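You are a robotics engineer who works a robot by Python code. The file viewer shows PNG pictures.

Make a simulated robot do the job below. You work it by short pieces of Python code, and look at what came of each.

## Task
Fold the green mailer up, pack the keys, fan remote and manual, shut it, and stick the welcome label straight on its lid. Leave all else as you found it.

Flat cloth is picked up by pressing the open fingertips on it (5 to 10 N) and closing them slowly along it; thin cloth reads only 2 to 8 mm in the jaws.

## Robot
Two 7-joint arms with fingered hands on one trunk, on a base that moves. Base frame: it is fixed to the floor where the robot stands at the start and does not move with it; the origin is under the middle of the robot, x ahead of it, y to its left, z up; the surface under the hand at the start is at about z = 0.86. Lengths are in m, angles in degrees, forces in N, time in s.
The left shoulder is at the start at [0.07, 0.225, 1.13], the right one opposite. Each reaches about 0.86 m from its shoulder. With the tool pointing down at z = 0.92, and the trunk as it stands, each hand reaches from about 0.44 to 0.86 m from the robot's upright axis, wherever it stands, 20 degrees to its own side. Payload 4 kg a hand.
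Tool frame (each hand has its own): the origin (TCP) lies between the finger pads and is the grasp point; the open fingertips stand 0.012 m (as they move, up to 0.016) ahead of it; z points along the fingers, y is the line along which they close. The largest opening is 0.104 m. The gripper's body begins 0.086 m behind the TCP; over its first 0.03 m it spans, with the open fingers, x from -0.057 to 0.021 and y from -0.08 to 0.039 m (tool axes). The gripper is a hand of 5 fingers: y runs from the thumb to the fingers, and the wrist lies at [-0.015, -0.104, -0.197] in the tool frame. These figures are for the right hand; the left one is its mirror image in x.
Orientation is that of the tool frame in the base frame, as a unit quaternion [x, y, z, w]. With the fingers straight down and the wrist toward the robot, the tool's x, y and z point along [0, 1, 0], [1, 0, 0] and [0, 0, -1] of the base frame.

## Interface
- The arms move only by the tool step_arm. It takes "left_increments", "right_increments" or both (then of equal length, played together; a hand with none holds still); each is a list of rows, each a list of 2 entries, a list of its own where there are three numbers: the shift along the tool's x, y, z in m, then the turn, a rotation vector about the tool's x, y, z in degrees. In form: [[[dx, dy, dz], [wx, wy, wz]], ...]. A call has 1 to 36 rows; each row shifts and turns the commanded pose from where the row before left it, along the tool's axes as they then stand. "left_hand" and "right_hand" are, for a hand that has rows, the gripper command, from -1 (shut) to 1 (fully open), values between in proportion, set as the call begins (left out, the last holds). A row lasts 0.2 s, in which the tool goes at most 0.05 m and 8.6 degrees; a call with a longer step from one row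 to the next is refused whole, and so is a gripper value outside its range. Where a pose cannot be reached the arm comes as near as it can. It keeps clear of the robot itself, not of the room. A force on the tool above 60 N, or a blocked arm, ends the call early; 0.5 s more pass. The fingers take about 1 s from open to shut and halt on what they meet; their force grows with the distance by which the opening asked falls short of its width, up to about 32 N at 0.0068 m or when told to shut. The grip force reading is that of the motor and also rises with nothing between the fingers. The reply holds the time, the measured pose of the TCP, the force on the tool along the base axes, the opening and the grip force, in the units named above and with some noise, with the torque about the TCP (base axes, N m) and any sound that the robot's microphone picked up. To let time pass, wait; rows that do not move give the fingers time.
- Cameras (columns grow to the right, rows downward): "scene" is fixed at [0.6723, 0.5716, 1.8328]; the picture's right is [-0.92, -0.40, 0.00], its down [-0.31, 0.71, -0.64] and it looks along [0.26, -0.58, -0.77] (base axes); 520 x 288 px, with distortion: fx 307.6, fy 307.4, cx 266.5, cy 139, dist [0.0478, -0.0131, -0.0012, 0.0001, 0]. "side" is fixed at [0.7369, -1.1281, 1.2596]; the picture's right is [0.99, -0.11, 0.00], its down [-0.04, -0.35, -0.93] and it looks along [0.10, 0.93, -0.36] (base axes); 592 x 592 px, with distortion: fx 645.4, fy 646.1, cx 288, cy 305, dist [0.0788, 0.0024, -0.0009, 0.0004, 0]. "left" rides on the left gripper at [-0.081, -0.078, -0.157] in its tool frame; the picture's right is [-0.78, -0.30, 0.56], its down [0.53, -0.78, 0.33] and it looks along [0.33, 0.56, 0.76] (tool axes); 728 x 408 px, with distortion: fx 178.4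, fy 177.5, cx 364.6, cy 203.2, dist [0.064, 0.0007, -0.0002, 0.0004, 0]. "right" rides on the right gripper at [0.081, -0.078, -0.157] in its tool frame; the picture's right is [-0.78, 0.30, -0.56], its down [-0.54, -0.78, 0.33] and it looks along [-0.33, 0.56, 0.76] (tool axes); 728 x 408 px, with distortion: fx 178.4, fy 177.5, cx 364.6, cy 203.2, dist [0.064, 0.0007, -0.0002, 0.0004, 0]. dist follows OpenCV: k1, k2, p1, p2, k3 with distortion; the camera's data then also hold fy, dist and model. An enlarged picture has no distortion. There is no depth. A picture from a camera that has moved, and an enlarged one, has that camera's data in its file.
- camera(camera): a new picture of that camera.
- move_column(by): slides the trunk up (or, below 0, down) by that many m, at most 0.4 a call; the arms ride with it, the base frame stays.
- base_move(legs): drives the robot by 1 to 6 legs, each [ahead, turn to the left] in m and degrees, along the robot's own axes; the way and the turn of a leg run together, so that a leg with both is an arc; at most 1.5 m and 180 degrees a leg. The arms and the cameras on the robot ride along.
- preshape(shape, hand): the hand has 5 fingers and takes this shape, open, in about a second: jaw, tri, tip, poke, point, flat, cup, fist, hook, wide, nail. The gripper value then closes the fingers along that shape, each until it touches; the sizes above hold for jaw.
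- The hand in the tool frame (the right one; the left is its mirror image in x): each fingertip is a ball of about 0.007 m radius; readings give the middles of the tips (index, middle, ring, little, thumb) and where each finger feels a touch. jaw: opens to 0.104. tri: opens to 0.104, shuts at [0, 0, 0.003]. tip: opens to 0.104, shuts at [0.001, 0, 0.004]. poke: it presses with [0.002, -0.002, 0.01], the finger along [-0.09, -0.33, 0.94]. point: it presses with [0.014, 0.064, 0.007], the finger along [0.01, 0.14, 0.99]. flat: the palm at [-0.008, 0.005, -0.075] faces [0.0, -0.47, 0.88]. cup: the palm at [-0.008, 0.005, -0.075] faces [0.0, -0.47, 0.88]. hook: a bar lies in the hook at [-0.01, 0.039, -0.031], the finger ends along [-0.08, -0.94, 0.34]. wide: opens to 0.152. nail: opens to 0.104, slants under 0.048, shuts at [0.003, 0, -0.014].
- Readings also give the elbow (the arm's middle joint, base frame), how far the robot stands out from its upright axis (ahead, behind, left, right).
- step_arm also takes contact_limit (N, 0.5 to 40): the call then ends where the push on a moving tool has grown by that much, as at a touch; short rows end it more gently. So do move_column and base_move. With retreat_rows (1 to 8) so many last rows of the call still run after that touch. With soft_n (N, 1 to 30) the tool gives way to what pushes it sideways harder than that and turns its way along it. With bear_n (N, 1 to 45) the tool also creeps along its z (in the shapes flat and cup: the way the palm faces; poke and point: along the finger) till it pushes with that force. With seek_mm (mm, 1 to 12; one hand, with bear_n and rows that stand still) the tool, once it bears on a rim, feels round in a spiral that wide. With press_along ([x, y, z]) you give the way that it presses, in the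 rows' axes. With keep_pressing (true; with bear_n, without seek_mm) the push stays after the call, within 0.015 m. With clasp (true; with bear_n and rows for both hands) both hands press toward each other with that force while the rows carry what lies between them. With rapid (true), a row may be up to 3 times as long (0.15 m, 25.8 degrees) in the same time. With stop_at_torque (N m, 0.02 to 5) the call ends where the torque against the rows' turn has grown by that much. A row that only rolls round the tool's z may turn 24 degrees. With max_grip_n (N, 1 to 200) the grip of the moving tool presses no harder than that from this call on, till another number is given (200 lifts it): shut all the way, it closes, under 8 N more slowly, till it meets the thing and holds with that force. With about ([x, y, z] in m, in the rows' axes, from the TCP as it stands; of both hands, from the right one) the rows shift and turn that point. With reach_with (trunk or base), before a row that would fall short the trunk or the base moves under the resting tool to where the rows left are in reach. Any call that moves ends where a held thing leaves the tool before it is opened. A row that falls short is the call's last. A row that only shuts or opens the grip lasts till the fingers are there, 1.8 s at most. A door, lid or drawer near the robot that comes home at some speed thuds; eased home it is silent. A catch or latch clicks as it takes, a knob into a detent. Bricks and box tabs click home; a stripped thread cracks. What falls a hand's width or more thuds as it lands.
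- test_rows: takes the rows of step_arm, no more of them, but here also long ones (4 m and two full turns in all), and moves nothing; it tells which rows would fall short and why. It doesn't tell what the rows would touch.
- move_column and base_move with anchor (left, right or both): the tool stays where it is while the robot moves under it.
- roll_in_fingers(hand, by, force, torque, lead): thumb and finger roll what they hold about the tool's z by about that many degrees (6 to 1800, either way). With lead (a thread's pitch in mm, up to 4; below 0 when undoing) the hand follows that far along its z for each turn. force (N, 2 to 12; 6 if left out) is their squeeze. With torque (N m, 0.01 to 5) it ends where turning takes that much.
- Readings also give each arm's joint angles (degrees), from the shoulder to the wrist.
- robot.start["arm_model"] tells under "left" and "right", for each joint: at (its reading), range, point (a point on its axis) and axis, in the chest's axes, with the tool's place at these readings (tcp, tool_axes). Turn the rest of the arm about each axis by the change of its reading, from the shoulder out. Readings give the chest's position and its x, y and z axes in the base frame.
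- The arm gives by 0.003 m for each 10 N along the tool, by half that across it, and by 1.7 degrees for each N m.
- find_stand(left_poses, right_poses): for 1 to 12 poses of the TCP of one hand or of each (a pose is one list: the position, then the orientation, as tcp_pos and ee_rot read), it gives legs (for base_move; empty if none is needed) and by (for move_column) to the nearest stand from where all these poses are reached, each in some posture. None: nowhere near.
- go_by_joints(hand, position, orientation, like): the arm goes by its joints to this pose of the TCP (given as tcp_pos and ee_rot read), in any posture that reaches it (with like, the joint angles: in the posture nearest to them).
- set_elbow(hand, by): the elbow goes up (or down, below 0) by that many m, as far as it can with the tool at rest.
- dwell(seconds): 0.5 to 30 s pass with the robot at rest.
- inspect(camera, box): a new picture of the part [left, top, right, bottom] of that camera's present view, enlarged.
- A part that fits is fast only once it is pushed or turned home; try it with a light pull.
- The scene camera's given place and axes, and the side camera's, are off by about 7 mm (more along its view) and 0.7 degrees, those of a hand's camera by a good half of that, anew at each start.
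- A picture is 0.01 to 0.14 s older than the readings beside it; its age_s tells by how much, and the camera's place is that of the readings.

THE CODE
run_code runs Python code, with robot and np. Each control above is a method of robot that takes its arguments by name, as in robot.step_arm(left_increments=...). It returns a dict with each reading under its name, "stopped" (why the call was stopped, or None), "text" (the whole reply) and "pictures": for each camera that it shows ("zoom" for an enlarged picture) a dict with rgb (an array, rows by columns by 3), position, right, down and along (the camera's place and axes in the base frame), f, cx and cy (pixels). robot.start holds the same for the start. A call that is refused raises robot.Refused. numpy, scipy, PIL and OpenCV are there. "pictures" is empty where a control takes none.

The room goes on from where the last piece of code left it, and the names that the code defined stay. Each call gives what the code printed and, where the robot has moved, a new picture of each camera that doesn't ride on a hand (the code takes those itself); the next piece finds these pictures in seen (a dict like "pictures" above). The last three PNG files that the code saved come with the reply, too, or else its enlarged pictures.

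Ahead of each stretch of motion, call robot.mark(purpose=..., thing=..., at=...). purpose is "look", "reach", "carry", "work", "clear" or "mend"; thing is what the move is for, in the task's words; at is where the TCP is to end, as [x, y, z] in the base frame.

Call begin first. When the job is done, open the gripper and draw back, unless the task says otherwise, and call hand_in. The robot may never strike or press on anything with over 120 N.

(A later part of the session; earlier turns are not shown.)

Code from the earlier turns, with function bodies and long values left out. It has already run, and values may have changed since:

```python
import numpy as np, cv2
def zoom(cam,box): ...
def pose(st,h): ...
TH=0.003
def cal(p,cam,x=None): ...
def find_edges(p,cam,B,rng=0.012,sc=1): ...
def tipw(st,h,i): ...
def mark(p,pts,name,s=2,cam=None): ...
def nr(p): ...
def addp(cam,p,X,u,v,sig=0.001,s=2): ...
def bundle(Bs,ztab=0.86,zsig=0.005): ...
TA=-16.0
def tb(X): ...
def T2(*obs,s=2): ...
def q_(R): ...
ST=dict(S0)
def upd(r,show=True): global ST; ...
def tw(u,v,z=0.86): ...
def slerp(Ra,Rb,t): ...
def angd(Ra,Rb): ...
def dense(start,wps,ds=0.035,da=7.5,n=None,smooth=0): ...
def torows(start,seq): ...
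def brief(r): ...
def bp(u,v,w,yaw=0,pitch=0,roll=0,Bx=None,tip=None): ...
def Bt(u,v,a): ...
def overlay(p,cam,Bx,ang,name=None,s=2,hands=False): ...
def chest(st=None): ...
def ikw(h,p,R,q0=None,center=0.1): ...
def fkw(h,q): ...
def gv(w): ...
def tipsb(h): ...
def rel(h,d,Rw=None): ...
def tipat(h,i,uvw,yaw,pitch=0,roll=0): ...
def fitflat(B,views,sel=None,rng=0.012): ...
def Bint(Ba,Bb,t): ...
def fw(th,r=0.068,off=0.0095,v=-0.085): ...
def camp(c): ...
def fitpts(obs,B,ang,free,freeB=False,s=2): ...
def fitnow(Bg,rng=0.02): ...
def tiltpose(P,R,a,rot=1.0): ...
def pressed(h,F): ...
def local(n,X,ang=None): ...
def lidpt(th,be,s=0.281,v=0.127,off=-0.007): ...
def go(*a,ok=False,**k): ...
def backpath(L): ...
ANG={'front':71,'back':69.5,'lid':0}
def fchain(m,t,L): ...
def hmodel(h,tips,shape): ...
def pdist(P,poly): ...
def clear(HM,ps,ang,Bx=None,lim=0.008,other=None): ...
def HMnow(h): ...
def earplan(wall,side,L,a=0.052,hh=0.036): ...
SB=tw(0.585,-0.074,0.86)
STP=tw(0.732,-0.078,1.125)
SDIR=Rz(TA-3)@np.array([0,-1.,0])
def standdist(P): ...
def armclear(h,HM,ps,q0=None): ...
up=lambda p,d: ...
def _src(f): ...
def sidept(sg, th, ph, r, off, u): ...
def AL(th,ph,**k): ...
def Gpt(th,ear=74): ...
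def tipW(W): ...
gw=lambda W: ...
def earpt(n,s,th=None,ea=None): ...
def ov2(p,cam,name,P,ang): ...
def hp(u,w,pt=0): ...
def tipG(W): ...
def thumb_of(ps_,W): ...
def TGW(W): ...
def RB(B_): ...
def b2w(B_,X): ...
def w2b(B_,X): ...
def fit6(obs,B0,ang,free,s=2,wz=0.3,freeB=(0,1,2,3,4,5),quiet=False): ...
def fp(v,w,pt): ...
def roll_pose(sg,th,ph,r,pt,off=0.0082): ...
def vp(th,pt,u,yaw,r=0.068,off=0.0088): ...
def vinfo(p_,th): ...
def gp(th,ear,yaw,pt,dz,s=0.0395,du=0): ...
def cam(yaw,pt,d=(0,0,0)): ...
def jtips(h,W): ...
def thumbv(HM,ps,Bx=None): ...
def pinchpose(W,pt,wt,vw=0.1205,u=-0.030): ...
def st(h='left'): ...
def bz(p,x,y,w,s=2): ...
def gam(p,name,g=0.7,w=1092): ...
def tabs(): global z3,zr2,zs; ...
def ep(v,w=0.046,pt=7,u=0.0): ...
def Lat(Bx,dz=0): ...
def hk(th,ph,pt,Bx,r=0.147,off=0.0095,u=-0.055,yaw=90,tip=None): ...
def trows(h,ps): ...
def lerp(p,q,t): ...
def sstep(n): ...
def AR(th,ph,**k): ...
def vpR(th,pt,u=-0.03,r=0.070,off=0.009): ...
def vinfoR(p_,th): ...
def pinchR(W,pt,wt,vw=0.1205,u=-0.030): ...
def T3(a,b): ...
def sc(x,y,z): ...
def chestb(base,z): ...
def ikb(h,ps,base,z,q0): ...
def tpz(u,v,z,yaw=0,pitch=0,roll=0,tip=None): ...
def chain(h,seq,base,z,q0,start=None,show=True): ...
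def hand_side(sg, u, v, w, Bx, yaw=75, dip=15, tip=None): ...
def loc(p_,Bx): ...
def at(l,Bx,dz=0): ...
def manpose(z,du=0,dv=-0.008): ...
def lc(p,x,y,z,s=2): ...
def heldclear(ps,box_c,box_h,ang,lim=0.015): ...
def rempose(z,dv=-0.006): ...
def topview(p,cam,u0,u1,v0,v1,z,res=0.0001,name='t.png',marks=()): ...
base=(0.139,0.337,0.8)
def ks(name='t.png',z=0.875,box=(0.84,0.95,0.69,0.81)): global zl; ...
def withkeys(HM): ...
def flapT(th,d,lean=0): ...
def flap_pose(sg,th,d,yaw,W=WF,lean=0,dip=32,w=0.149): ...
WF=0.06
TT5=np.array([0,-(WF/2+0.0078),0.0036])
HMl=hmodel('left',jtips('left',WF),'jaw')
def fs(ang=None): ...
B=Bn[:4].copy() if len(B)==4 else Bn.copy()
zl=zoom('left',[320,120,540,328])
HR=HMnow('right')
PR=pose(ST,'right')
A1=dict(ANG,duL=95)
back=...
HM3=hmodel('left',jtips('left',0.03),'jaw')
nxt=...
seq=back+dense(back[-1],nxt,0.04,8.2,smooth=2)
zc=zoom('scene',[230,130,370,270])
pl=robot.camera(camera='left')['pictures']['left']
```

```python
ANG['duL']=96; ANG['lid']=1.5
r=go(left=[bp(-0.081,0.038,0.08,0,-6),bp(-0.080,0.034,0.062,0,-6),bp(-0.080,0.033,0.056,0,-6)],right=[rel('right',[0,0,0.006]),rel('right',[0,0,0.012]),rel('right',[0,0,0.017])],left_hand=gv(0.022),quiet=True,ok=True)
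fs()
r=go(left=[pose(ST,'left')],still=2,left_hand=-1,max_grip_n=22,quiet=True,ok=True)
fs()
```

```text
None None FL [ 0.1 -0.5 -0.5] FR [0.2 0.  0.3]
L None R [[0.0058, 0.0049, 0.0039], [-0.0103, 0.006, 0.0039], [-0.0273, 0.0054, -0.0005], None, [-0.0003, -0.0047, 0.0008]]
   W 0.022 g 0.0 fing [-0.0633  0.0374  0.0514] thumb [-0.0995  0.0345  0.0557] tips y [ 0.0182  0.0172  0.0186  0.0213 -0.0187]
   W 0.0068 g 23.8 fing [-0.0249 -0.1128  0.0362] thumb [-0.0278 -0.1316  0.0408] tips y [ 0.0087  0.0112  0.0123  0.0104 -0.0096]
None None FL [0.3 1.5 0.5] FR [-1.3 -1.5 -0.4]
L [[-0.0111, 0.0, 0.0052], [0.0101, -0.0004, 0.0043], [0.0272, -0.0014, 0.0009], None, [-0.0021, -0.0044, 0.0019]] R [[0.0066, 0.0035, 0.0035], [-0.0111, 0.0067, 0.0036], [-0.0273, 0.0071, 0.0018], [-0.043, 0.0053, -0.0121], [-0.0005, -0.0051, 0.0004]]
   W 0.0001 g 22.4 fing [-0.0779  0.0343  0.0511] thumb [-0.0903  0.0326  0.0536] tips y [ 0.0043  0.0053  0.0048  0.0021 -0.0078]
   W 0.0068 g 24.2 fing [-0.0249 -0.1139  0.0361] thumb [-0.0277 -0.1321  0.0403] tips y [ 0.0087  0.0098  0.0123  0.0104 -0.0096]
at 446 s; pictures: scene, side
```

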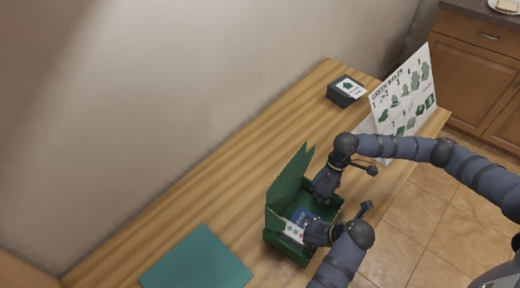

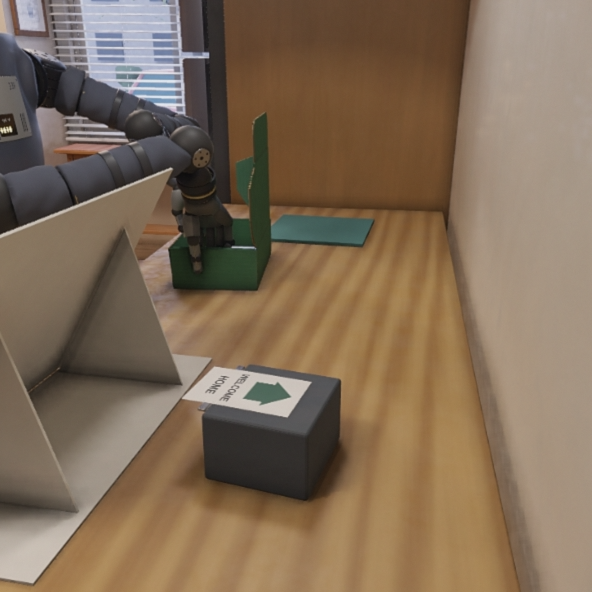

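```python
HLs=HMnow('left'); PL=pose(ST,'left'); HMr=hmodel('right',jtips('right',WF),'jaw'); HMr3=hmodel('right',jtips('right',0.03),'jaw')
print(w2b(B,pose(ST,'right')[0]))
DR=38
appR=[rel('right',[0,0,0.03]),bp(-0.02,-0.135,0.11,88,5),hand_side(-1,0.0,-0.175,0.14,B,88,60),hand_side(-1,0.02,-0.21,0.149,B,88,DR+4,tip=TT5),hand_side(-1,0.06,-0.203,0.149,B,88,DR,tip=TT5),hand_side(-1,0.088,-0.19,0.149,B,88,DR,tip=TT5),hand_side(-1,0.09,-0.172,0.149,B,88,DR,tip=TT5)]
SWR=[(0,0.063,89,0.002),(12,0.063,91,0.011),(28,0.061,94,0.010),(45,0.059,97,0.007),(60,0.057,100,0.005),(75,0.055,102,0.004),(90,0.053,104,0.003),(105,0.051,105,0.003),(120,0.050,105,0.003)]
swR=[flap_pose(-1,th,d,y,W=WF,lean=ln,dip=DR,w=0.150) for th,d,y,ln in SWR]
out=chain('right',[(str(i),p) for i,p in enumerate(appR+swR)],base,1.2,ST['right_joint angles'],start=pose(ST,'right'),show=False)
for i,(p,o) in enumerate(zip(appR+swR,out)):
    a=ANG if i<len(appR) else dict(ANG,duR=SWR[i-len(appR)][0],lid=np.degrees(SWR[i-len(appR)][3]/0.072))
    T=w2b(B,p[0]+jtips('right',WF)@p[1].T)
    print(i,T[4].round(3),T[0].round(3),'stand %.3f'%armclear('right',HMr,p,q0=o[1])[0],'m',round(o[3]),clear(HMr,p,a,lim=0.012,other=(HLs,PL)))
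```

```text
[-0.0275 -0.1222  0.0408]
0 [-0.03  -0.16   0.076] [-0.031 -0.087  0.058] stand 0.130 m 29 
1 [-0.021 -0.173  0.103] [-0.025 -0.098  0.109] stand 0.096 m 31 
2 [-0.038 -0.172  0.137] [ 0.037 -0.169  0.139] stand 0.126 m 34 
3 [ 0.02  -0.21   0.149] [ 0.095 -0.208  0.153] stand 0.027 m 43 
4 [ 0.06  -0.203  0.149] [ 0.135 -0.201  0.153] stand -0.002 m 60 
5 [ 0.088 -0.19   0.149] [ 0.163 -0.188  0.153] stand 0.004 m 62 thumb3-duR:11
6 [ 0.09  -0.172  0.149] [ 0.165 -0.17   0.153] stand 0.020 m 63 thumb3-duR:4 thumb2-duR:10
7 [ 0.083 -0.171  0.15 ] [ 0.158 -0.168  0.154] stand 0.020 m 63 thumb3-duR:-2 thumb2-duR:6
8 [ 0.061 -0.172  0.15 ] [ 0.136 -0.166  0.154] stand 0.021 m 62 thumb3-duR:-2 thumb2-duR:9
9 [ 0.046 -0.166  0.15 ] [ 0.12  -0.157  0.154] stand 0.024 m 61 thumb3-duR:-2 thumb2-duR:10
10 [ 0.034 -0.156  0.15 ] [ 0.108 -0.143  0.154] stand 0.032 m 59 thumb3-duR:-1
11 [ 0.027 -0.145  0.15 ] [ 0.1   -0.127  0.154] stand 0.040 m 58 thumb3-duR:-1
12 [ 0.022 -0.131  0.15 ] [ 0.094 -0.111  0.154] stand 0.050 m 58 thumb3-duR:-1
13 [ 0.021 -0.117  0.15 ] [ 0.092 -0.095  0.154] stand 0.059 m 57 thumb3-duR:-0 index3-lid:9 middle3-lid:11
14 [ 0.022 -0.104  0.15 ] [ 0.093 -0.08   0.154] stand 0.068 m 57 thumb3-duR:-0 index3-lid:10
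15 [ 0.026 -0.091  0.15 ] [ 0.097 -0.067  0.154] stand 0.076 m 57 thumb3-duR:0
at 446 s; pictures: none, as the robot has not moved
```

```python
q0=[44,44,-36,86,73,-38,54]
for dip in (32,40,48,55):
    for yaw in (60,66,72,80):
        o=[]
        for u,v in ((0.055,-0.20),(0.088,-0.186),(0.083,-0.171),(0.046,-0.166)):
            p=hand_side(-1,u,v,0.15,B,yaw,dip,tip=TT5); q,e,m,el=ikw('right',*p,q0=q0); c=armclear('right',HMr,p,q0=q)[0]; o.append('%.3f/%d'%(c,m))
        print(dip,yaw,o,np.round(q).astype(int),clear(HMr,hand_side(-1,0.086,-0.171,0.15,B,yaw,dip,tip=TT5),ANG,lim=0.01))
print(tb(SB),tb(STP),tb(SB+SDIR*0.39))
```

```text
32 60 ['0.066/41', '0.065/48', '0.080/46', '0.100/37'] [ 34  50 -32 106  43 -43  88] thumb3-duR:-3 thumb2-duR:3
32 66 ['0.051/46', '0.047/52', '0.062/50', '0.083/41'] [ 37  51 -34 102  55 -40  77] thumb3-duR:-2 thumb2-duR:4
32 72 ['0.034/50', '0.030/57', '0.045/55', '0.065/45'] [ 39  51 -35  98  68 -39  63] thumb3-duR:-1 thumb2-duR:5
32 80 ['0.010/57', '0.010/65', '0.025/62', '0.042/52'] [ 42  49 -36  92  83 -42  44] thumb3-duR:-1 thumb2-duR:7
40 60 ['0.078/41', '0.080/48', '0.093/46', '0.112/37'] [ 40  50 -36 107  42 -52  87] thumb3-duR:-3 thumb2-duR:2
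40 66 ['0.065/45', '0.063/52', '0.077/49', '0.098/40'] [ 42  51 -38 103  52 -48  77] thumb3-duR:-2 thumb2-duR:3
40 72 ['0.050/49', '0.046/56', '0.062/54', '0.081/44'] [ 44  51 -39  99  62 -46  66] thumb3-duR:-2 thumb2-duR:4
40 80 ['0.028/55', '0.027/63', '0.042/60', '0.060/50'] [ 46  49 -39  93  75 -47  49] thumb3-duR:-1 thumb2-duR:5
48 60 ['0.091/41', '0.093/48', '0.105/46', '0.125/37'] [ 46  49 -40 106  42 -61  85] thumb3-duR:-3 thumb2-duR:0
48 66 ['0.080/45', '0.079/52', '0.092/50', '0.113/40'] [ 48  50 -41 103  50 -57  76] thumb3-duR:-2 thumb2-duR:1
48 72 ['0.067/48', '0.065/56', '0.078/53', '0.099/44'] [ 49  50 -42 100  58 -54  67] thumb3-duR:-2 thumb2-duR:2
48 80 ['0.047/54', '0.047/61', '0.061/59', '0.080/49'] [ 51  48 -42  95  68 -53  53] thumb3-duR:-1 thumb2-duR:3
55 60 ['0.103/42', '0.104/49', '0.115/47', '0.134/38'] [ 51  47 -44 105  42 -69  83] thumb3-duR:-3 thumb2-duR:-2
55 66 ['0.094/45', '0.092/52', '0.104/50', '0.124/41'] [ 52  48 -44 103  48 -64  75] thumb3-duR:-2 thumb2-duR:-1
55 72 ['0.083/48', '0.080/55', '0.092/53', '0.113/44'] [ 53  48 -45 100  54 -61  67] thumb3-duR:-2 thumb2-duR:0
55 80 ['0.066/53', '0.064/56', '0.078/56', '0.096/48'] [ 55  47 -45  95  63 -59  54] thumb3-duR:-1 thumb2-duR:2
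[ 0.585 -0.074  0.86 ] [ 0.732 -0.078  1.125] [ 0.5646 -0.4635  0.86  ]
at 446 s; pictures: none, as the robot has not moved
```

```python
DR=42
appR=[rel('right',[0,0.001,0.004]),rel('right',[0,0,0.035]),bp(-0.025,-0.135,0.11,84,2),hand_side(-1,-0.012,-0.18,0.138,B,74,64),hand_side(-1,-0.005,-0.207,0.149,B,70,DR+4,tip=TT5)]
seq=appR[:2]+dense(appR[1],appR[2:],0.04,8.2,smooth=2)
q=ST['right_joint angles']
for p in seq:
    q,e,m,el=ikw('right',*p,q0=q); print('%.3f'%armclear('right',HMr,p,q0=q)[0],round(m),clear(HMr,p,ANG,lim=0.012,other=(HLs,PL)),end=' | ')
robot.mark(purpose='reach',thing='right dust flap of the mailer',at=[float(x) for x in hand_side(-1,0.09,-0.17,0.15,B,70,DR,tip=TT5)[0]])
r=go(right=seq,left=[rel('left',[0,0,0]),rel('left',[0,0,-0.005]),rel('left',[0,0,-0.011]),rel('left',[0,0,-0.016])],ds=0.05,da=8.5,right_hand=gv(WF),max_grip_n=24,quiet=True,ok=True)
print(); fs(); print(ST['right_joint angles'],tb(np.array(ST['right_elbow'])),armclear('right',HMr,pose(ST,'right')))
zc=zoom('scene',[230,130,370,270]); overlay(zc,'scene',B,ANG,'b.png',2)
pr=robot.camera(camera='right')['pictures']['right']; overlay(pr,'right',B,ANG,'a.png',2)
zs=zoom('side',[160,100,330,300]); overlay(zs,'side',B,ANG,'c.png',2)
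```

```text
0.126 30  | 0.131 28  | 0.120 31  | 0.107 34  | 0.106 38  | 0.105 41  | 0.107 45  | 0.109 43  | 0.113 40  | 0.119 38  | 0.126 36  | 0.134 33  | 0.140 31  | 0.144 29  | 0.139 27  | 0.132 26  | 0.120 27  | 0.100 30  | 0.079 35  | 
None None FL [-2.4  3.5 26.7] FR [ 0.8  0.6 -0.6]
L [[-0.0057, -0.0002, 0.0051], [0.0101, -0.0005, 0.0028], [0.0271, -0.0019, -0.0001], None, [0.0005, -0.0037, 0.0021]] R None
   W 0.0001 g 23.5 fing [-0.0767  0.0361  0.0503] thumb [-0.0902  0.0338  0.0526] tips y [ 0.0034  0.0042  0.0024  0.0021 -0.0098]
   W 0.0591 g 0.2 fing [ 0.0623 -0.2342  0.1483] thumb [-0.0081 -0.2077  0.1513] tips y [ 0.0374  0.0375  0.0377  0.04   -0.0378]
[34.1, 58.2, -28.3, 109.2, 60.9, -52.6, 66.4] [ 0.3362 -0.1563  1.0592] (np.float64(0.07795554830009463), np.float64(1.3753569435184585e-16), np.float64(34.899017824964744))
at 451 s; pictures: scene, side, b.png, a.png, c.png
```

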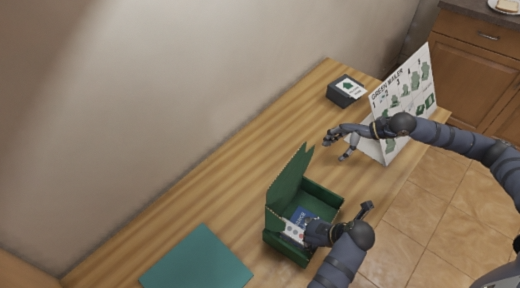

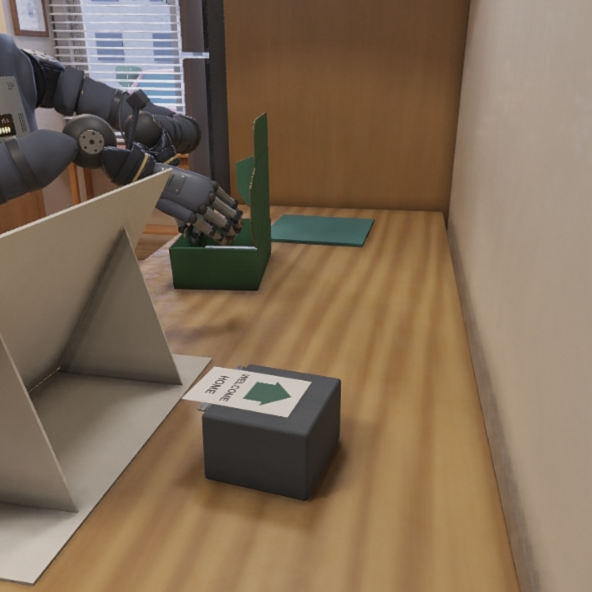

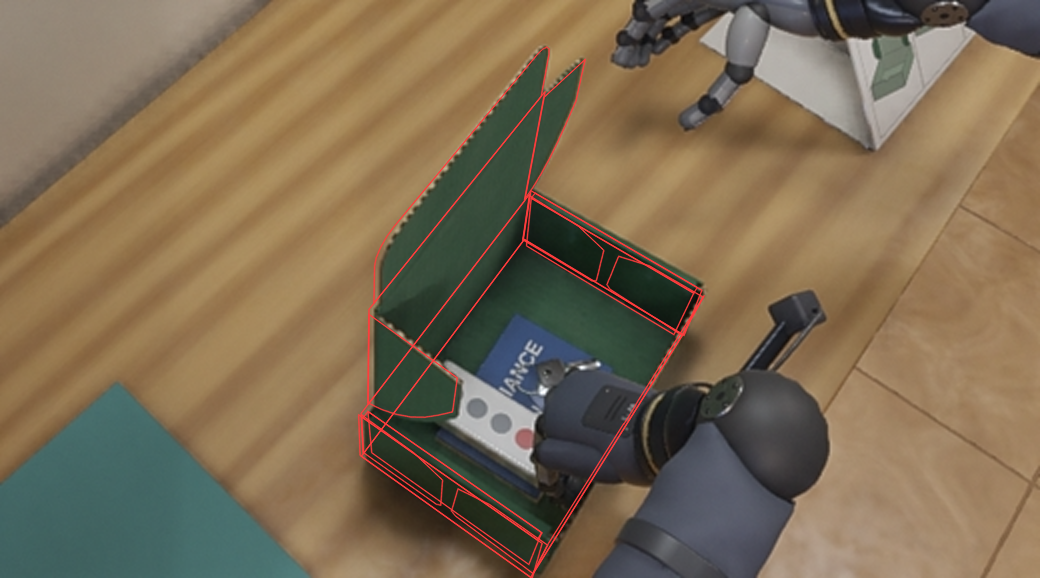

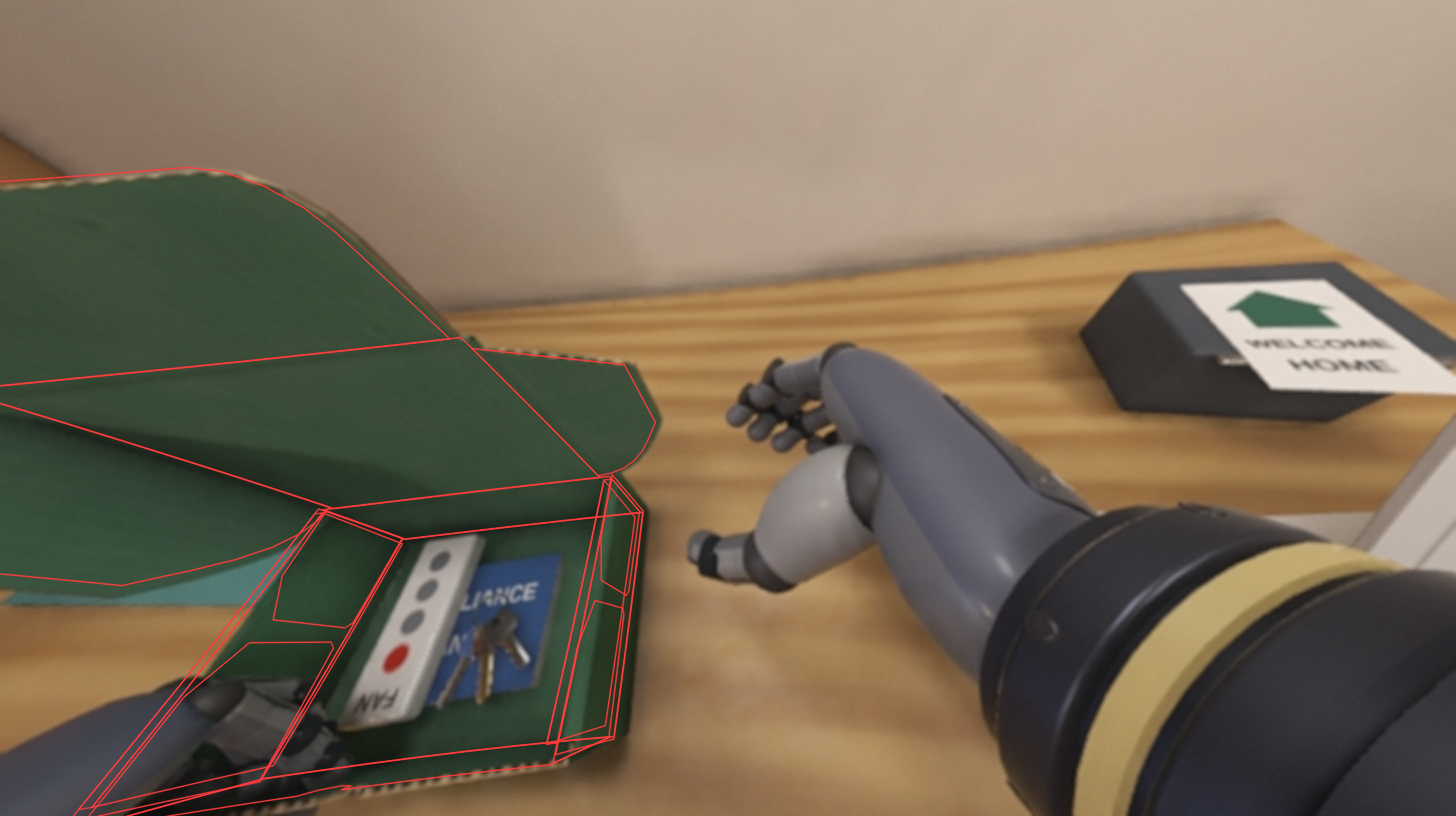

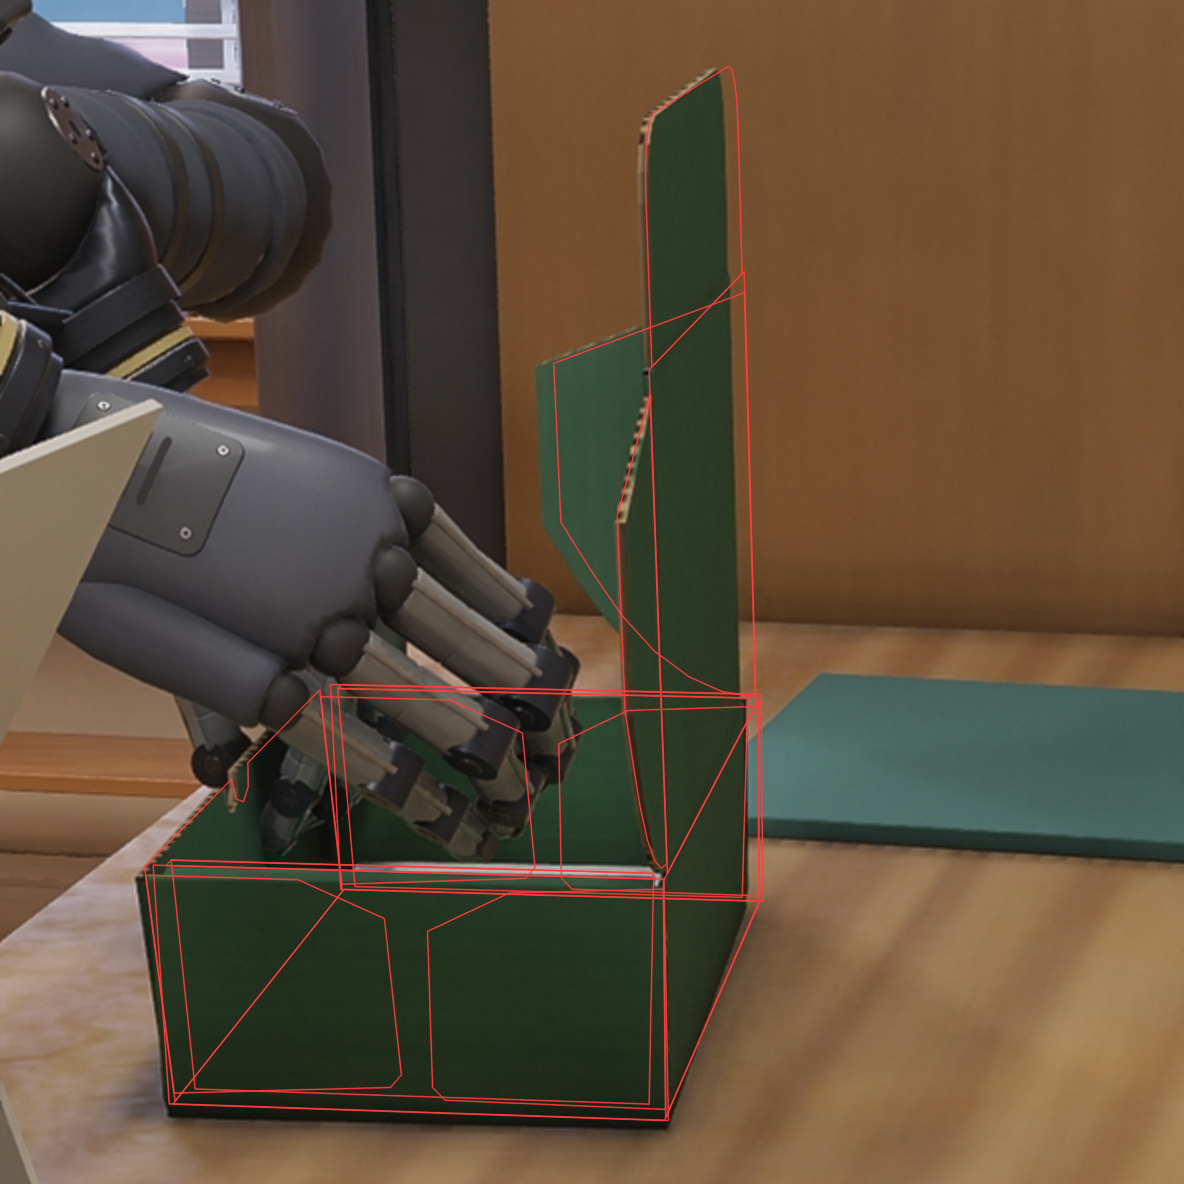

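```python
obs=[('side',zs,(168,1116),'floor',-0.0768,-0.121,0),('side',zs,(668,1128),'floor',0.0768,-0.121,0),('side',zs,(747,905),'floor',0.078,0.119,0),
('side',zs,(646,372),'lid',0.302,-0.1083,TH/2),('side',zs,(729,272),'lid',0.302,0.1083,0),('side',zs,(622,522),'duR',0.2725,-0.1743,TH/2),('side',zs,(537,366),'duL',0.2725,0.1743,TH/2),('side',zs,(543,525),'duL',0.218,0.1743,TH/2),
('right',pr,(634,362),'duR',0.2725,-0.1743,TH/2),('right',pr,(662,420),'duR',0.218,-0.1743,TH/2),('right',pr,(472,336),'lid',0.302,-0.1083,TH/2),('right',pr,(120,598),'duL',0.218,0.1743,TH/2),('right',pr,(568,765),'front',-0.152,-0.1165,TH/2),
('scene',zc,(582,60),'duR',0.2725,-0.1743,TH/2),('scene',zc,(462,380),'duL',0.2725,0.1743,TH/2),('scene',zc,(702,290),'front',-0.152,-0.1165,TH/2)]
a,Bn=fit6(obs,B,ANG,['duL','lid','front'],freeB=(0,1,3))
print(tb(np.r_[Bn[:2],0]),Bn[3]-TA, w2b(B,Bn[:3]))
B=Bn[:len(B)].copy(); ANG.update(duL=a['duL'],lid=a['lid'])
HLs=HMnow('left'); PL=pose(ST,'left')
appR=[hand_side(-1,0.035,-0.203,0.15,B,69,DR,tip=TT5),hand_side(-1,0.07,-0.196,0.15,B,69,DR,tip=TT5),hand_side(-1,0.09,-0.182,0.15,B,69,DR,tip=TT5),hand_side(-1,0.09,-0.170,0.15,B,70,DR,tip=TT5)]
SWR=[(5,0.061,71,0.004),(15,0.061,74,0.012),(30,0.060,78,0.010),(45,0.058,83,0.007),(60,0.056,88,0.005),(75,0.054,93,0.004),(90,0.052,98,0.003),(105,0.051,102,0.003),(120,0.050,103,0.003)]
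swR=[flap_pose(-1,th,d,y,W=WF,lean=ln,dip=DR-i,w=0.151) for i,(th,d,y,ln) in enumerate(SWR)]
q=ST['right_joint angles']
for i,p in enumerate(appR+swR):
    a=ANG if i<len(appR) else dict(ANG,duR=SWR[i-len(appR)][0],lid=np.degrees(SWR[i-len(appR)][3]/0.072))
    q,e,m,el=ikw('right',*p,q0=q); T=w2b(B,p[0]+jtips('right',WF)@p[1].T)
    print(i,T[4].round(3),T[0].round(3),'stand %.3f'%armclear('right',HMr,p,q0=q)[0],'m',round(m),clear(HMr,p,a,lim=0.012,other=(HLs,PL)))
```

```text
{'duL': 92.3, 'lid': 2.1, 'front': 86.0} [  0.7499   0.1173   0.86   -10.6123   0.       0.    ] res mm [0.8 1.1 0.9 0.3 0.1 1.3 0.6 0.8 1.6 1.7 1.2 2.3 2.6 5.1 1.8 4.5 0. ]
[0.6885 0.3194 0.    ] 5.387736101100213 [-0.0014 -0.006   0.    ]
0 [ 0.035 -0.203  0.15 ] [ 0.106 -0.226  0.154] stand 0.058 m 46 
1 [ 0.07  -0.196  0.15 ] [ 0.141 -0.219  0.154] stand 0.049 m 54 
2 [ 0.09  -0.182  0.15 ] [ 0.161 -0.205  0.154] stand 0.054 m 58 thumb3-duR:7
3 [ 0.09 -0.17  0.15] [ 0.162 -0.191  0.154] stand 0.062 m 57 thumb3-duR:2 thumb2-duR:4
4 [ 0.076 -0.17   0.151] [ 0.148 -0.19   0.155] stand 0.064 m 55 thumb3-duR:-4 thumb2-duR:2
5 [ 0.057 -0.17   0.151] [ 0.131 -0.186  0.155] stand 0.061 m 52 thumb3-duR:-2 thumb2-duR:5
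6 [ 0.044 -0.165  0.151] [ 0.119 -0.176  0.155] stand 0.058 m 52 thumb3-duR:-1 thumb2-duR:7
7 [ 0.035 -0.156  0.151] [ 0.11  -0.16   0.155] stand 0.055 m 53 thumb3-duR:-1 thumb2-duR:9
8 [ 0.027 -0.144  0.151] [ 0.103 -0.142  0.155] stand 0.054 m 54 thumb3-duR:-1
9 [ 0.023 -0.131  0.151] [ 0.097 -0.123  0.155] stand 0.055 m 57 thumb3-duR:-1
10 [ 0.022 -0.117  0.151] [ 0.095 -0.103  0.155] stand 0.057 m 56 thumb3-duR:-1 index3-lid:12
11 [ 0.022 -0.104  0.151] [ 0.095 -0.084  0.155] stand 0.061 m 54 thumb3-duR:-0 index3-lid:11
12 [ 0.026 -0.091  0.151] [ 0.098 -0.07   0.156] stand 0.068 m 54 thumb3-duR:0
at 451 s; pictures: none, as the robot has not moved
```

```python
robot.mark(purpose='work',thing='right dust flap of the mailer',at=[float(x) for x in swR[-1][0]])
r=go(right=appR+swR[:4],ds=0.05,da=8.5,quiet=True,ok=True)
fs(); print(ST['right_joint angles'],armclear('right',HMr,pose(ST,'right'))[0])
zc=zoom('scene',[230,130,370,270]); overlay(zc,'scene',B,dict(ANG,duR=45,lid=6),'b.png',2)
zr=zoom('right',[200,170,440,408]); gam(zr,'a.png',0.6,1456)
```

```text
None None FL [-3.3  4.6 25.3] FR [ 1.6 -1.6 -0.8]
L [[-0.0059, -0.0011, 0.0053], [0.01, -0.0012, 0.003], [0.0276, -0.0024, 0.0], None, [0.0009, -0.005, 0.0024]] R [None, None, None, None, [0.004, -0.0447, 0.0042]]
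   W 0.0001 g 23.7 fing [-0.0749  0.0435  0.0496] thumb [-0.0881  0.0419  0.0522] tips y [ 0.0034  0.0037  0.0024  0.0021 -0.0098]
   W 0.0579 g 0.1 fing [ 0.1121 -0.167   0.1479] thumb [ 0.0387 -0.1584  0.1496] tips y [ 0.0374  0.0375  0.0377  0.04   -0.0364]
[43.3, 45.2, -32.4, 91.0, 79.1, -51.5, 40.6] 0.05241029102912896
at 453 s; pictures: scene, side, b.png, a.png
```

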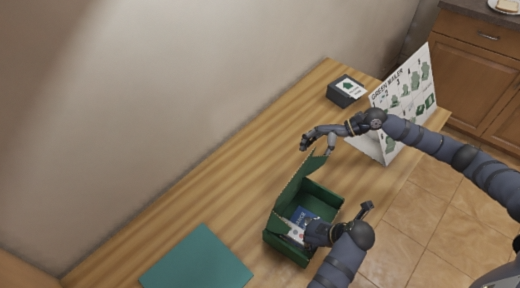

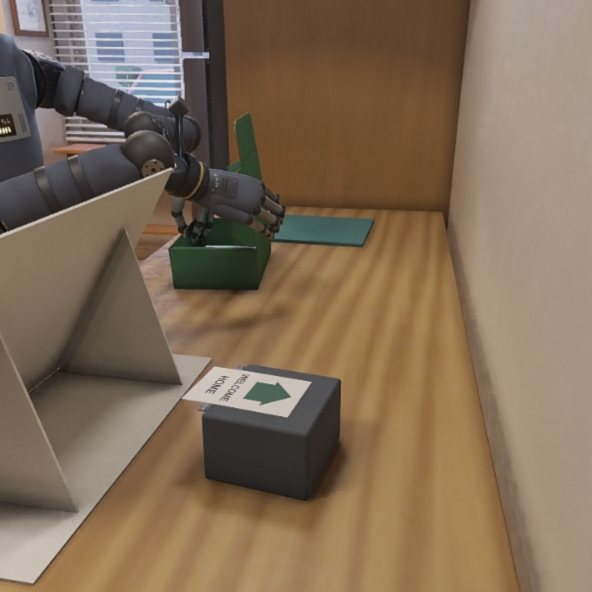

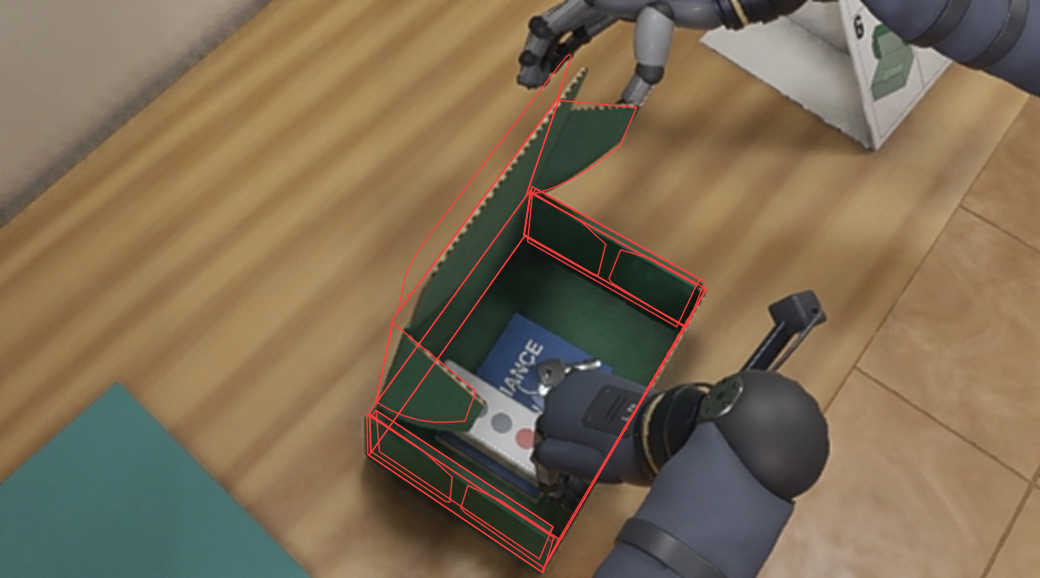

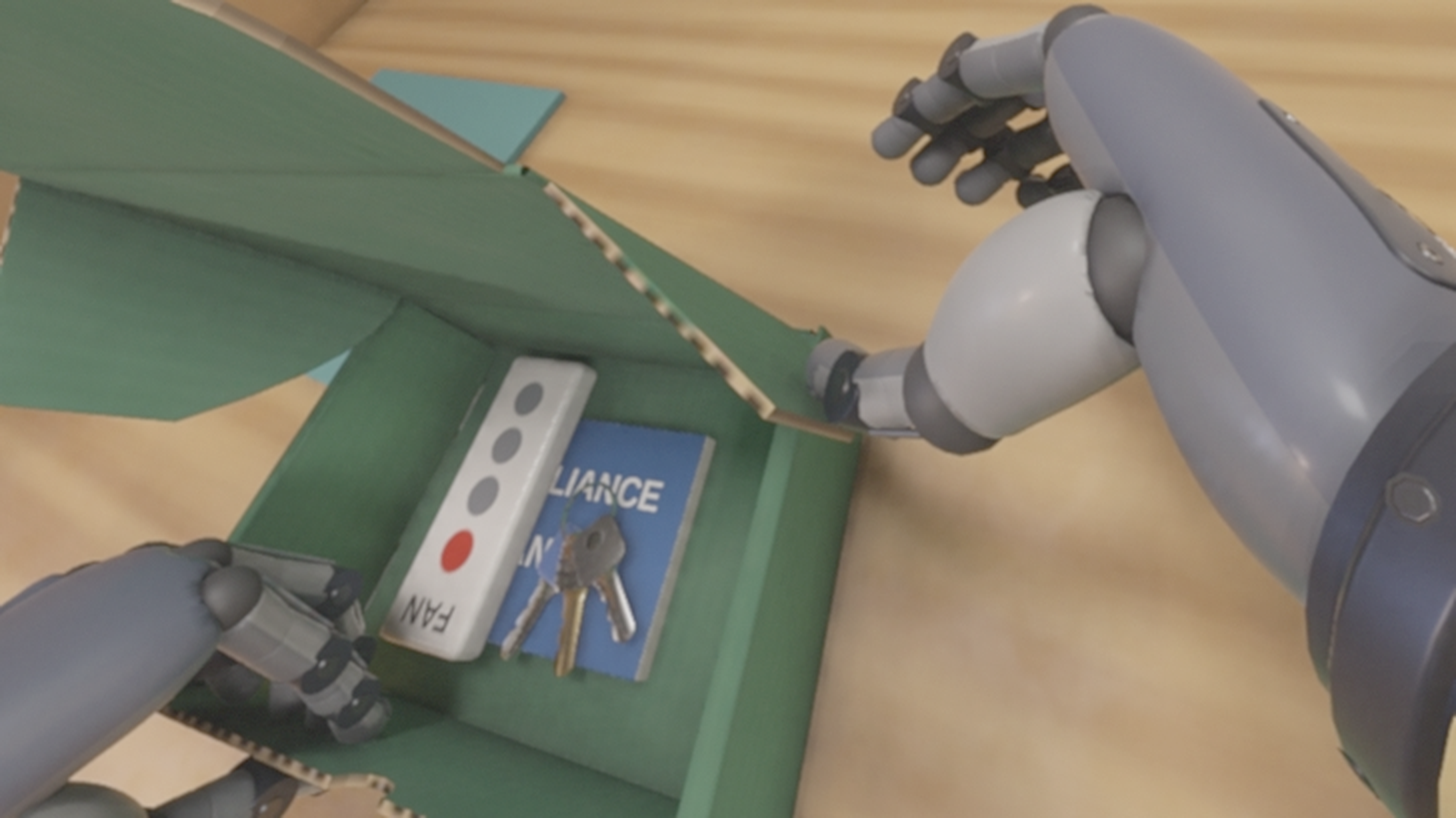

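```python
r=go(right=swR[4:]+[flap_pose(-1,132,0.050,101,W=WF,lean=0.005,dip=33,w=0.151)],ds=0.05,da=8.5,quiet=True,ok=True)
fs()
zc=zoom('scene',[230,130,370,270]); overlay(zc,'scene',B,dict(ANG,duR=130,lid=3),'b.png',2)
zr=zoom('right',[200,130,440,368]); gam(zr,'a.png',0.6,1456)
```

```text
None None FL [-1.1  3.6 24.8] FR [-1.  -1.4 -0.2]
L [[-0.0057, -0.0018, 0.0039], [0.009, -0.0017, 0.0035], [0.027, -0.002, -0.0009], None, [0.0012, -0.004, 0.0022]] R [None, None, None, None, [0.0037, -0.035, 0.0063]]
   W 0.0001 g 23.6 fing [-0.0743  0.0434  0.0497] thumb [-0.0875  0.0418  0.0523] tips y [ 0.0034  0.0037  0.0024  0.0021 -0.0098]
   W 0.0602 g 0.1 fing [ 0.1017 -0.0666  0.1493] thumb [ 0.0259 -0.0806  0.1532] tips y [ 0.0374  0.0375  0.0377  0.04   -0.0397]
at 455 s; pictures: scene, side, b.png, a.png
```

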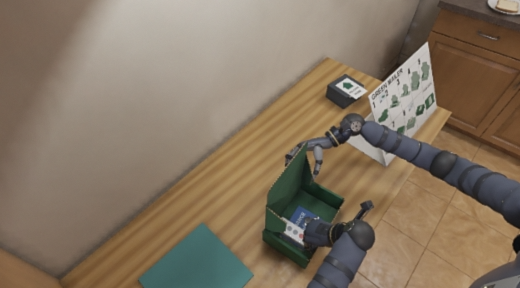

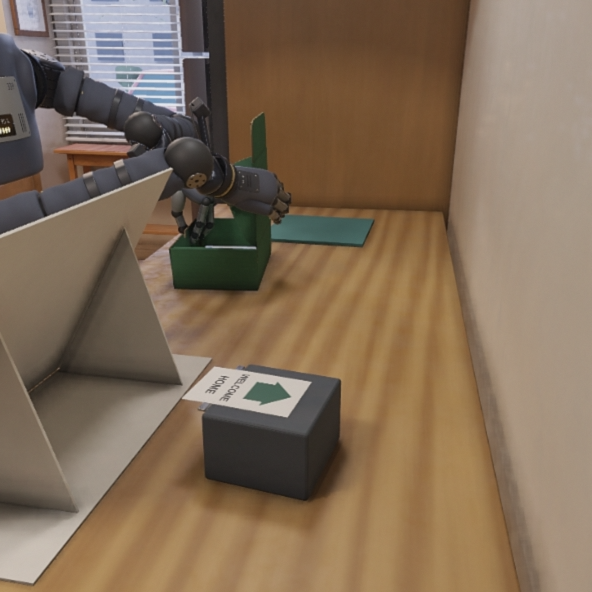

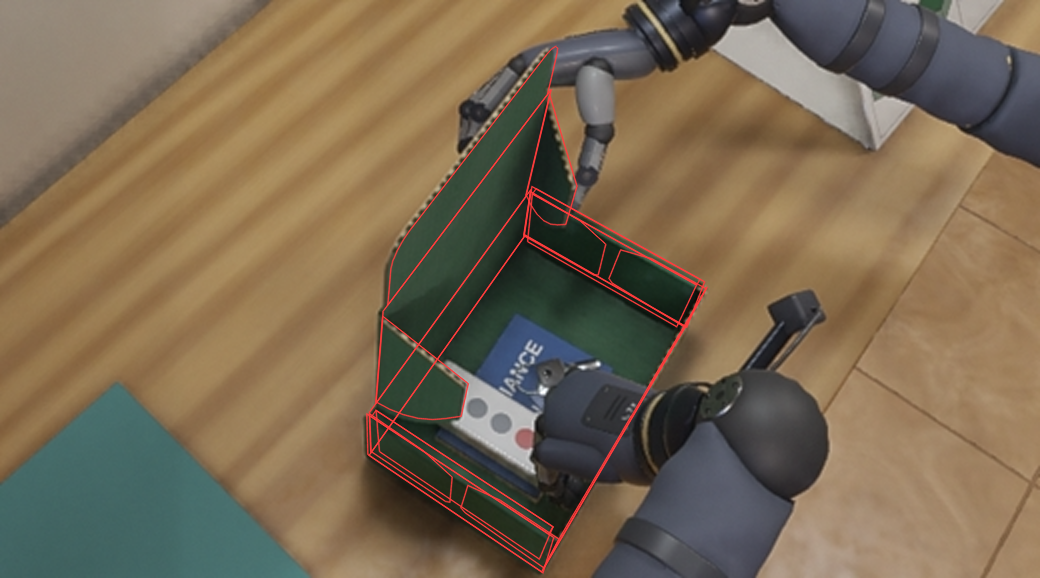

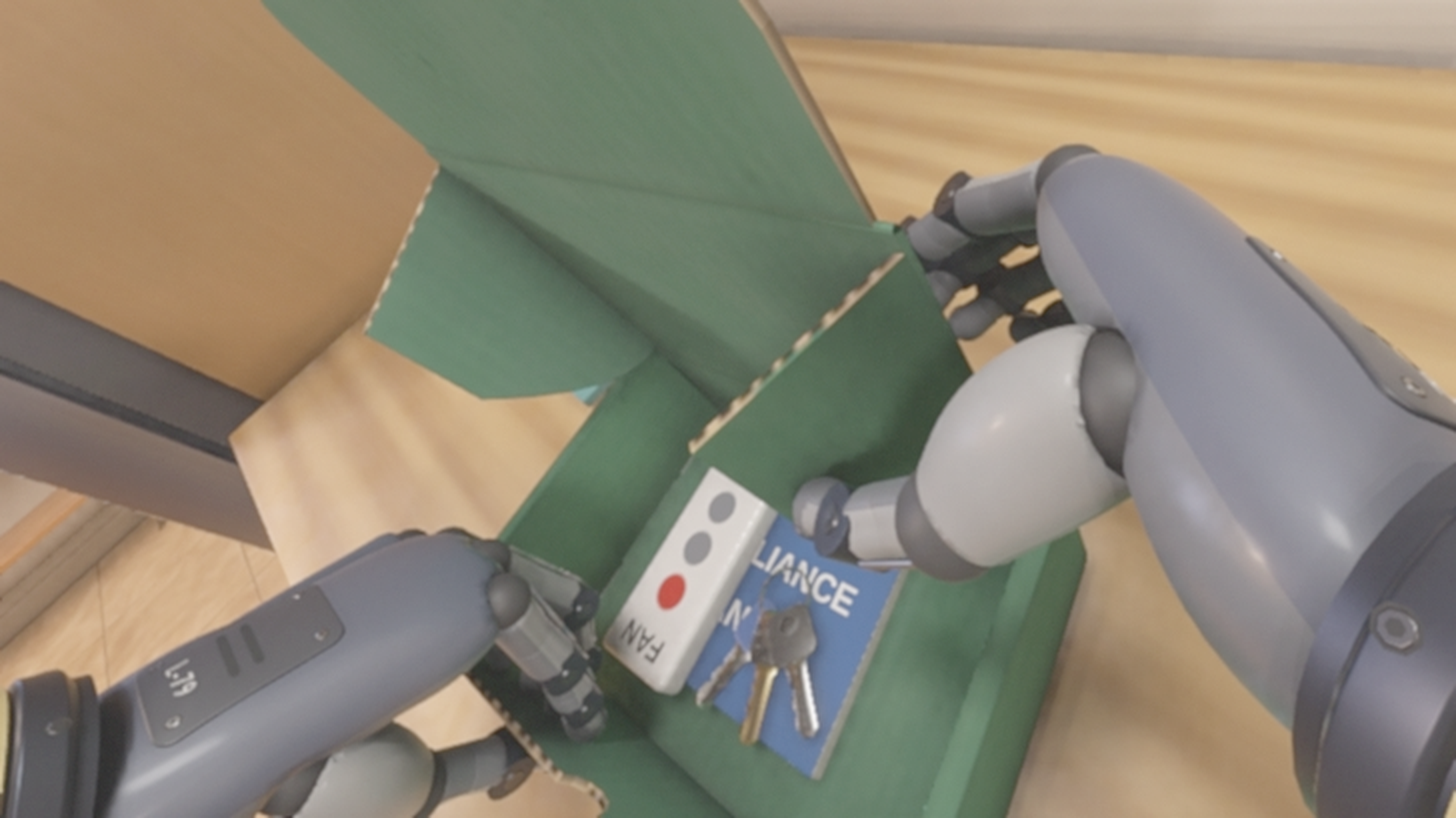

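```python
fin=hand_side(-1,0.0735,-0.0595,0.148,B,88,32)
r=go(right=[hand_side(-1,0.069,-0.064,0.149,B,95,32),fin],ds=0.05,da=8.5,still=5,right_hand=-1,max_grip_n=12,quiet=True,ok=True)
fs()
zc=zoom('scene',[230,130,370,270]); overlay(zc,'scene',B,dict(ANG,duR=177,lid=1),'b.png',2)
zr=zoom('right',[200,130,440,368]); gam(zr,'a.png',0.6,1456)
```

```text
None None FL [-1.4  2.9 24.3] FR [-1.5 -1.3  0.1]
L [[-0.006, -0.0005, 0.0045], [0.0099, -0.0006, 0.0034], [0.0265, -0.0016, 0.0], None, [0.0006, -0.0046, 0.0018]] R [None, None, None, None, [0.0008, -0.0354, 0.0055]]
   W 0.0001 g 23.7 fing [-0.0743  0.0434  0.0496] thumb [-0.0875  0.0418  0.0522] tips y [ 0.0034  0.0037  0.0024  0.0021 -0.0098]
   W 0.034 g 0.1 fing [ 0.0865 -0.0576  0.1434] thumb [ 0.0322 -0.0552  0.1458] tips y [ 0.0105  0.0135  0.0109  0.0136 -0.0424]
at 457 s; pictures: scene, side, b.png, a.png
```

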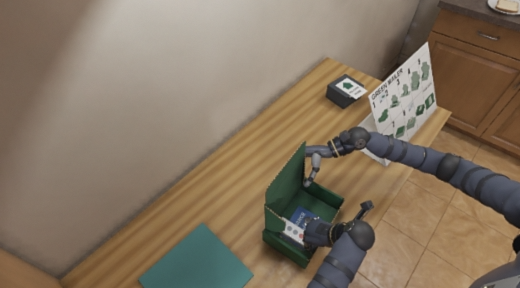

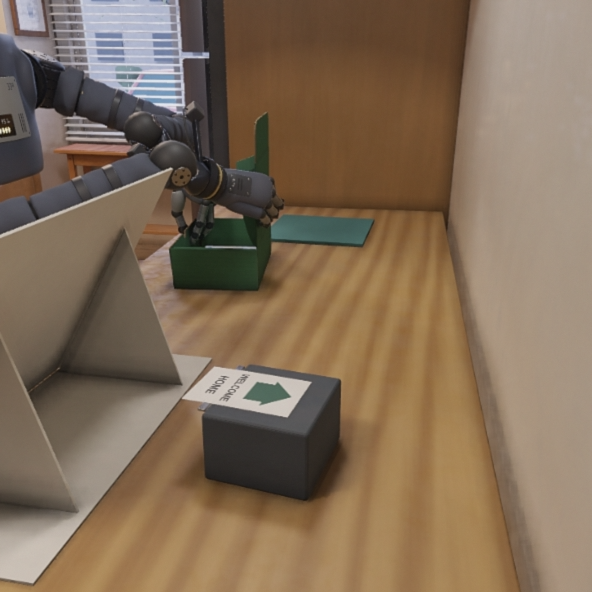

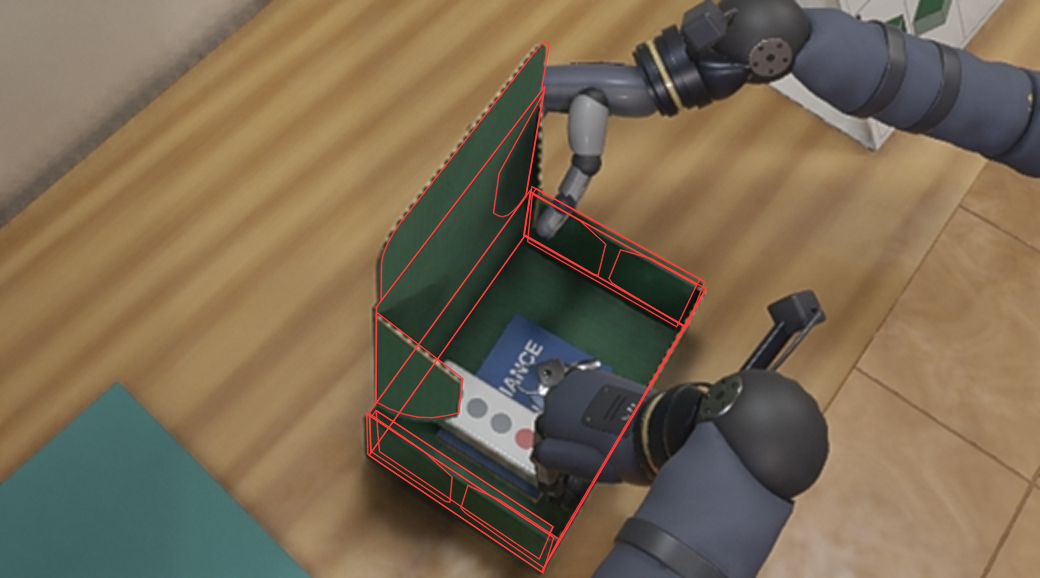

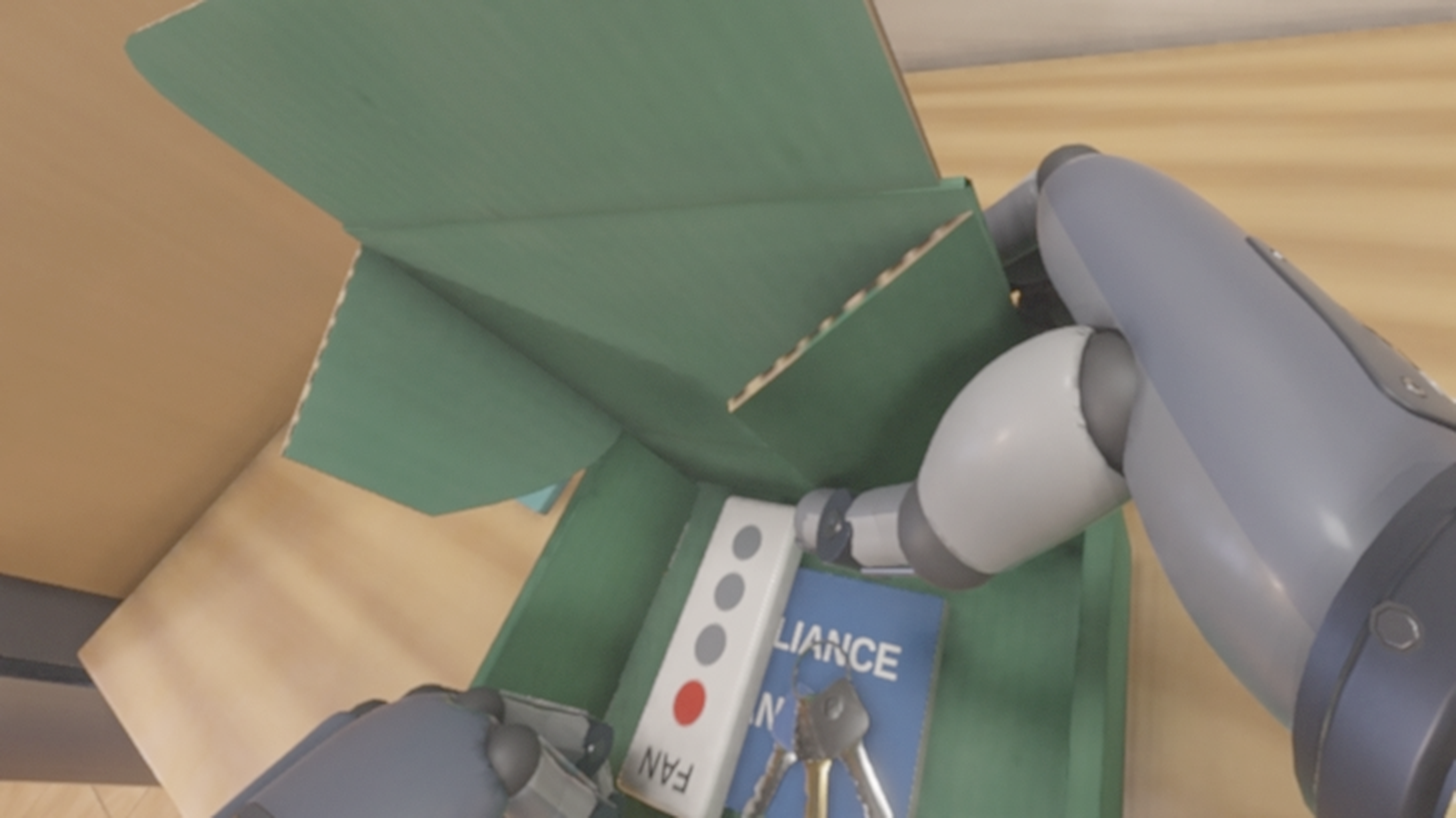

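```python
r=go(right=[rel('right',[-0.002,-0.009,0.004]),rel('right',[-0.005,-0.011,0.006])],still=4,right_hand=-1,max_grip_n=12,quiet=True,ok=True)
fs()
zc=zoom('scene',[230,130,370,270]); overlay(zc,'scene',B,dict(ANG,duR=177,lid=1),'b.png',2)
zr=zoom('right',[200,130,440,368]); gam(zr,'a.png',0.6,1456)
```

```text
None None FL [-2.2  2.6 23.7] FR [2.  1.1 1.1]
L [[-0.0068, -0.0007, 0.005], [0.0096, -0.0004, 0.0038], [0.0265, -0.0025, 0.0005], None, [0.0006, -0.0035, 0.0023]] R [[0.0077, -0.0092, 0.0021], [-0.0127, -0.0051, 0.0037], None, None, [0.0016, -0.0167, 0.0036]]
   W 0.0001 g 24.0 fing [-0.0747  0.0434  0.0495] thumb [-0.0879  0.0418  0.0521] tips y [ 0.0034  0.0037  0.0024  0.0021 -0.0098]
   W 0.0021 g 12.4 fing [ 0.0683 -0.0684  0.1507] thumb [ 0.049  -0.0667  0.1516] tips y [-0.004  -0.0014  0.005   0.0059 -0.022 ]
at 458 s; pictures: scene, side, b.png, a.png
```

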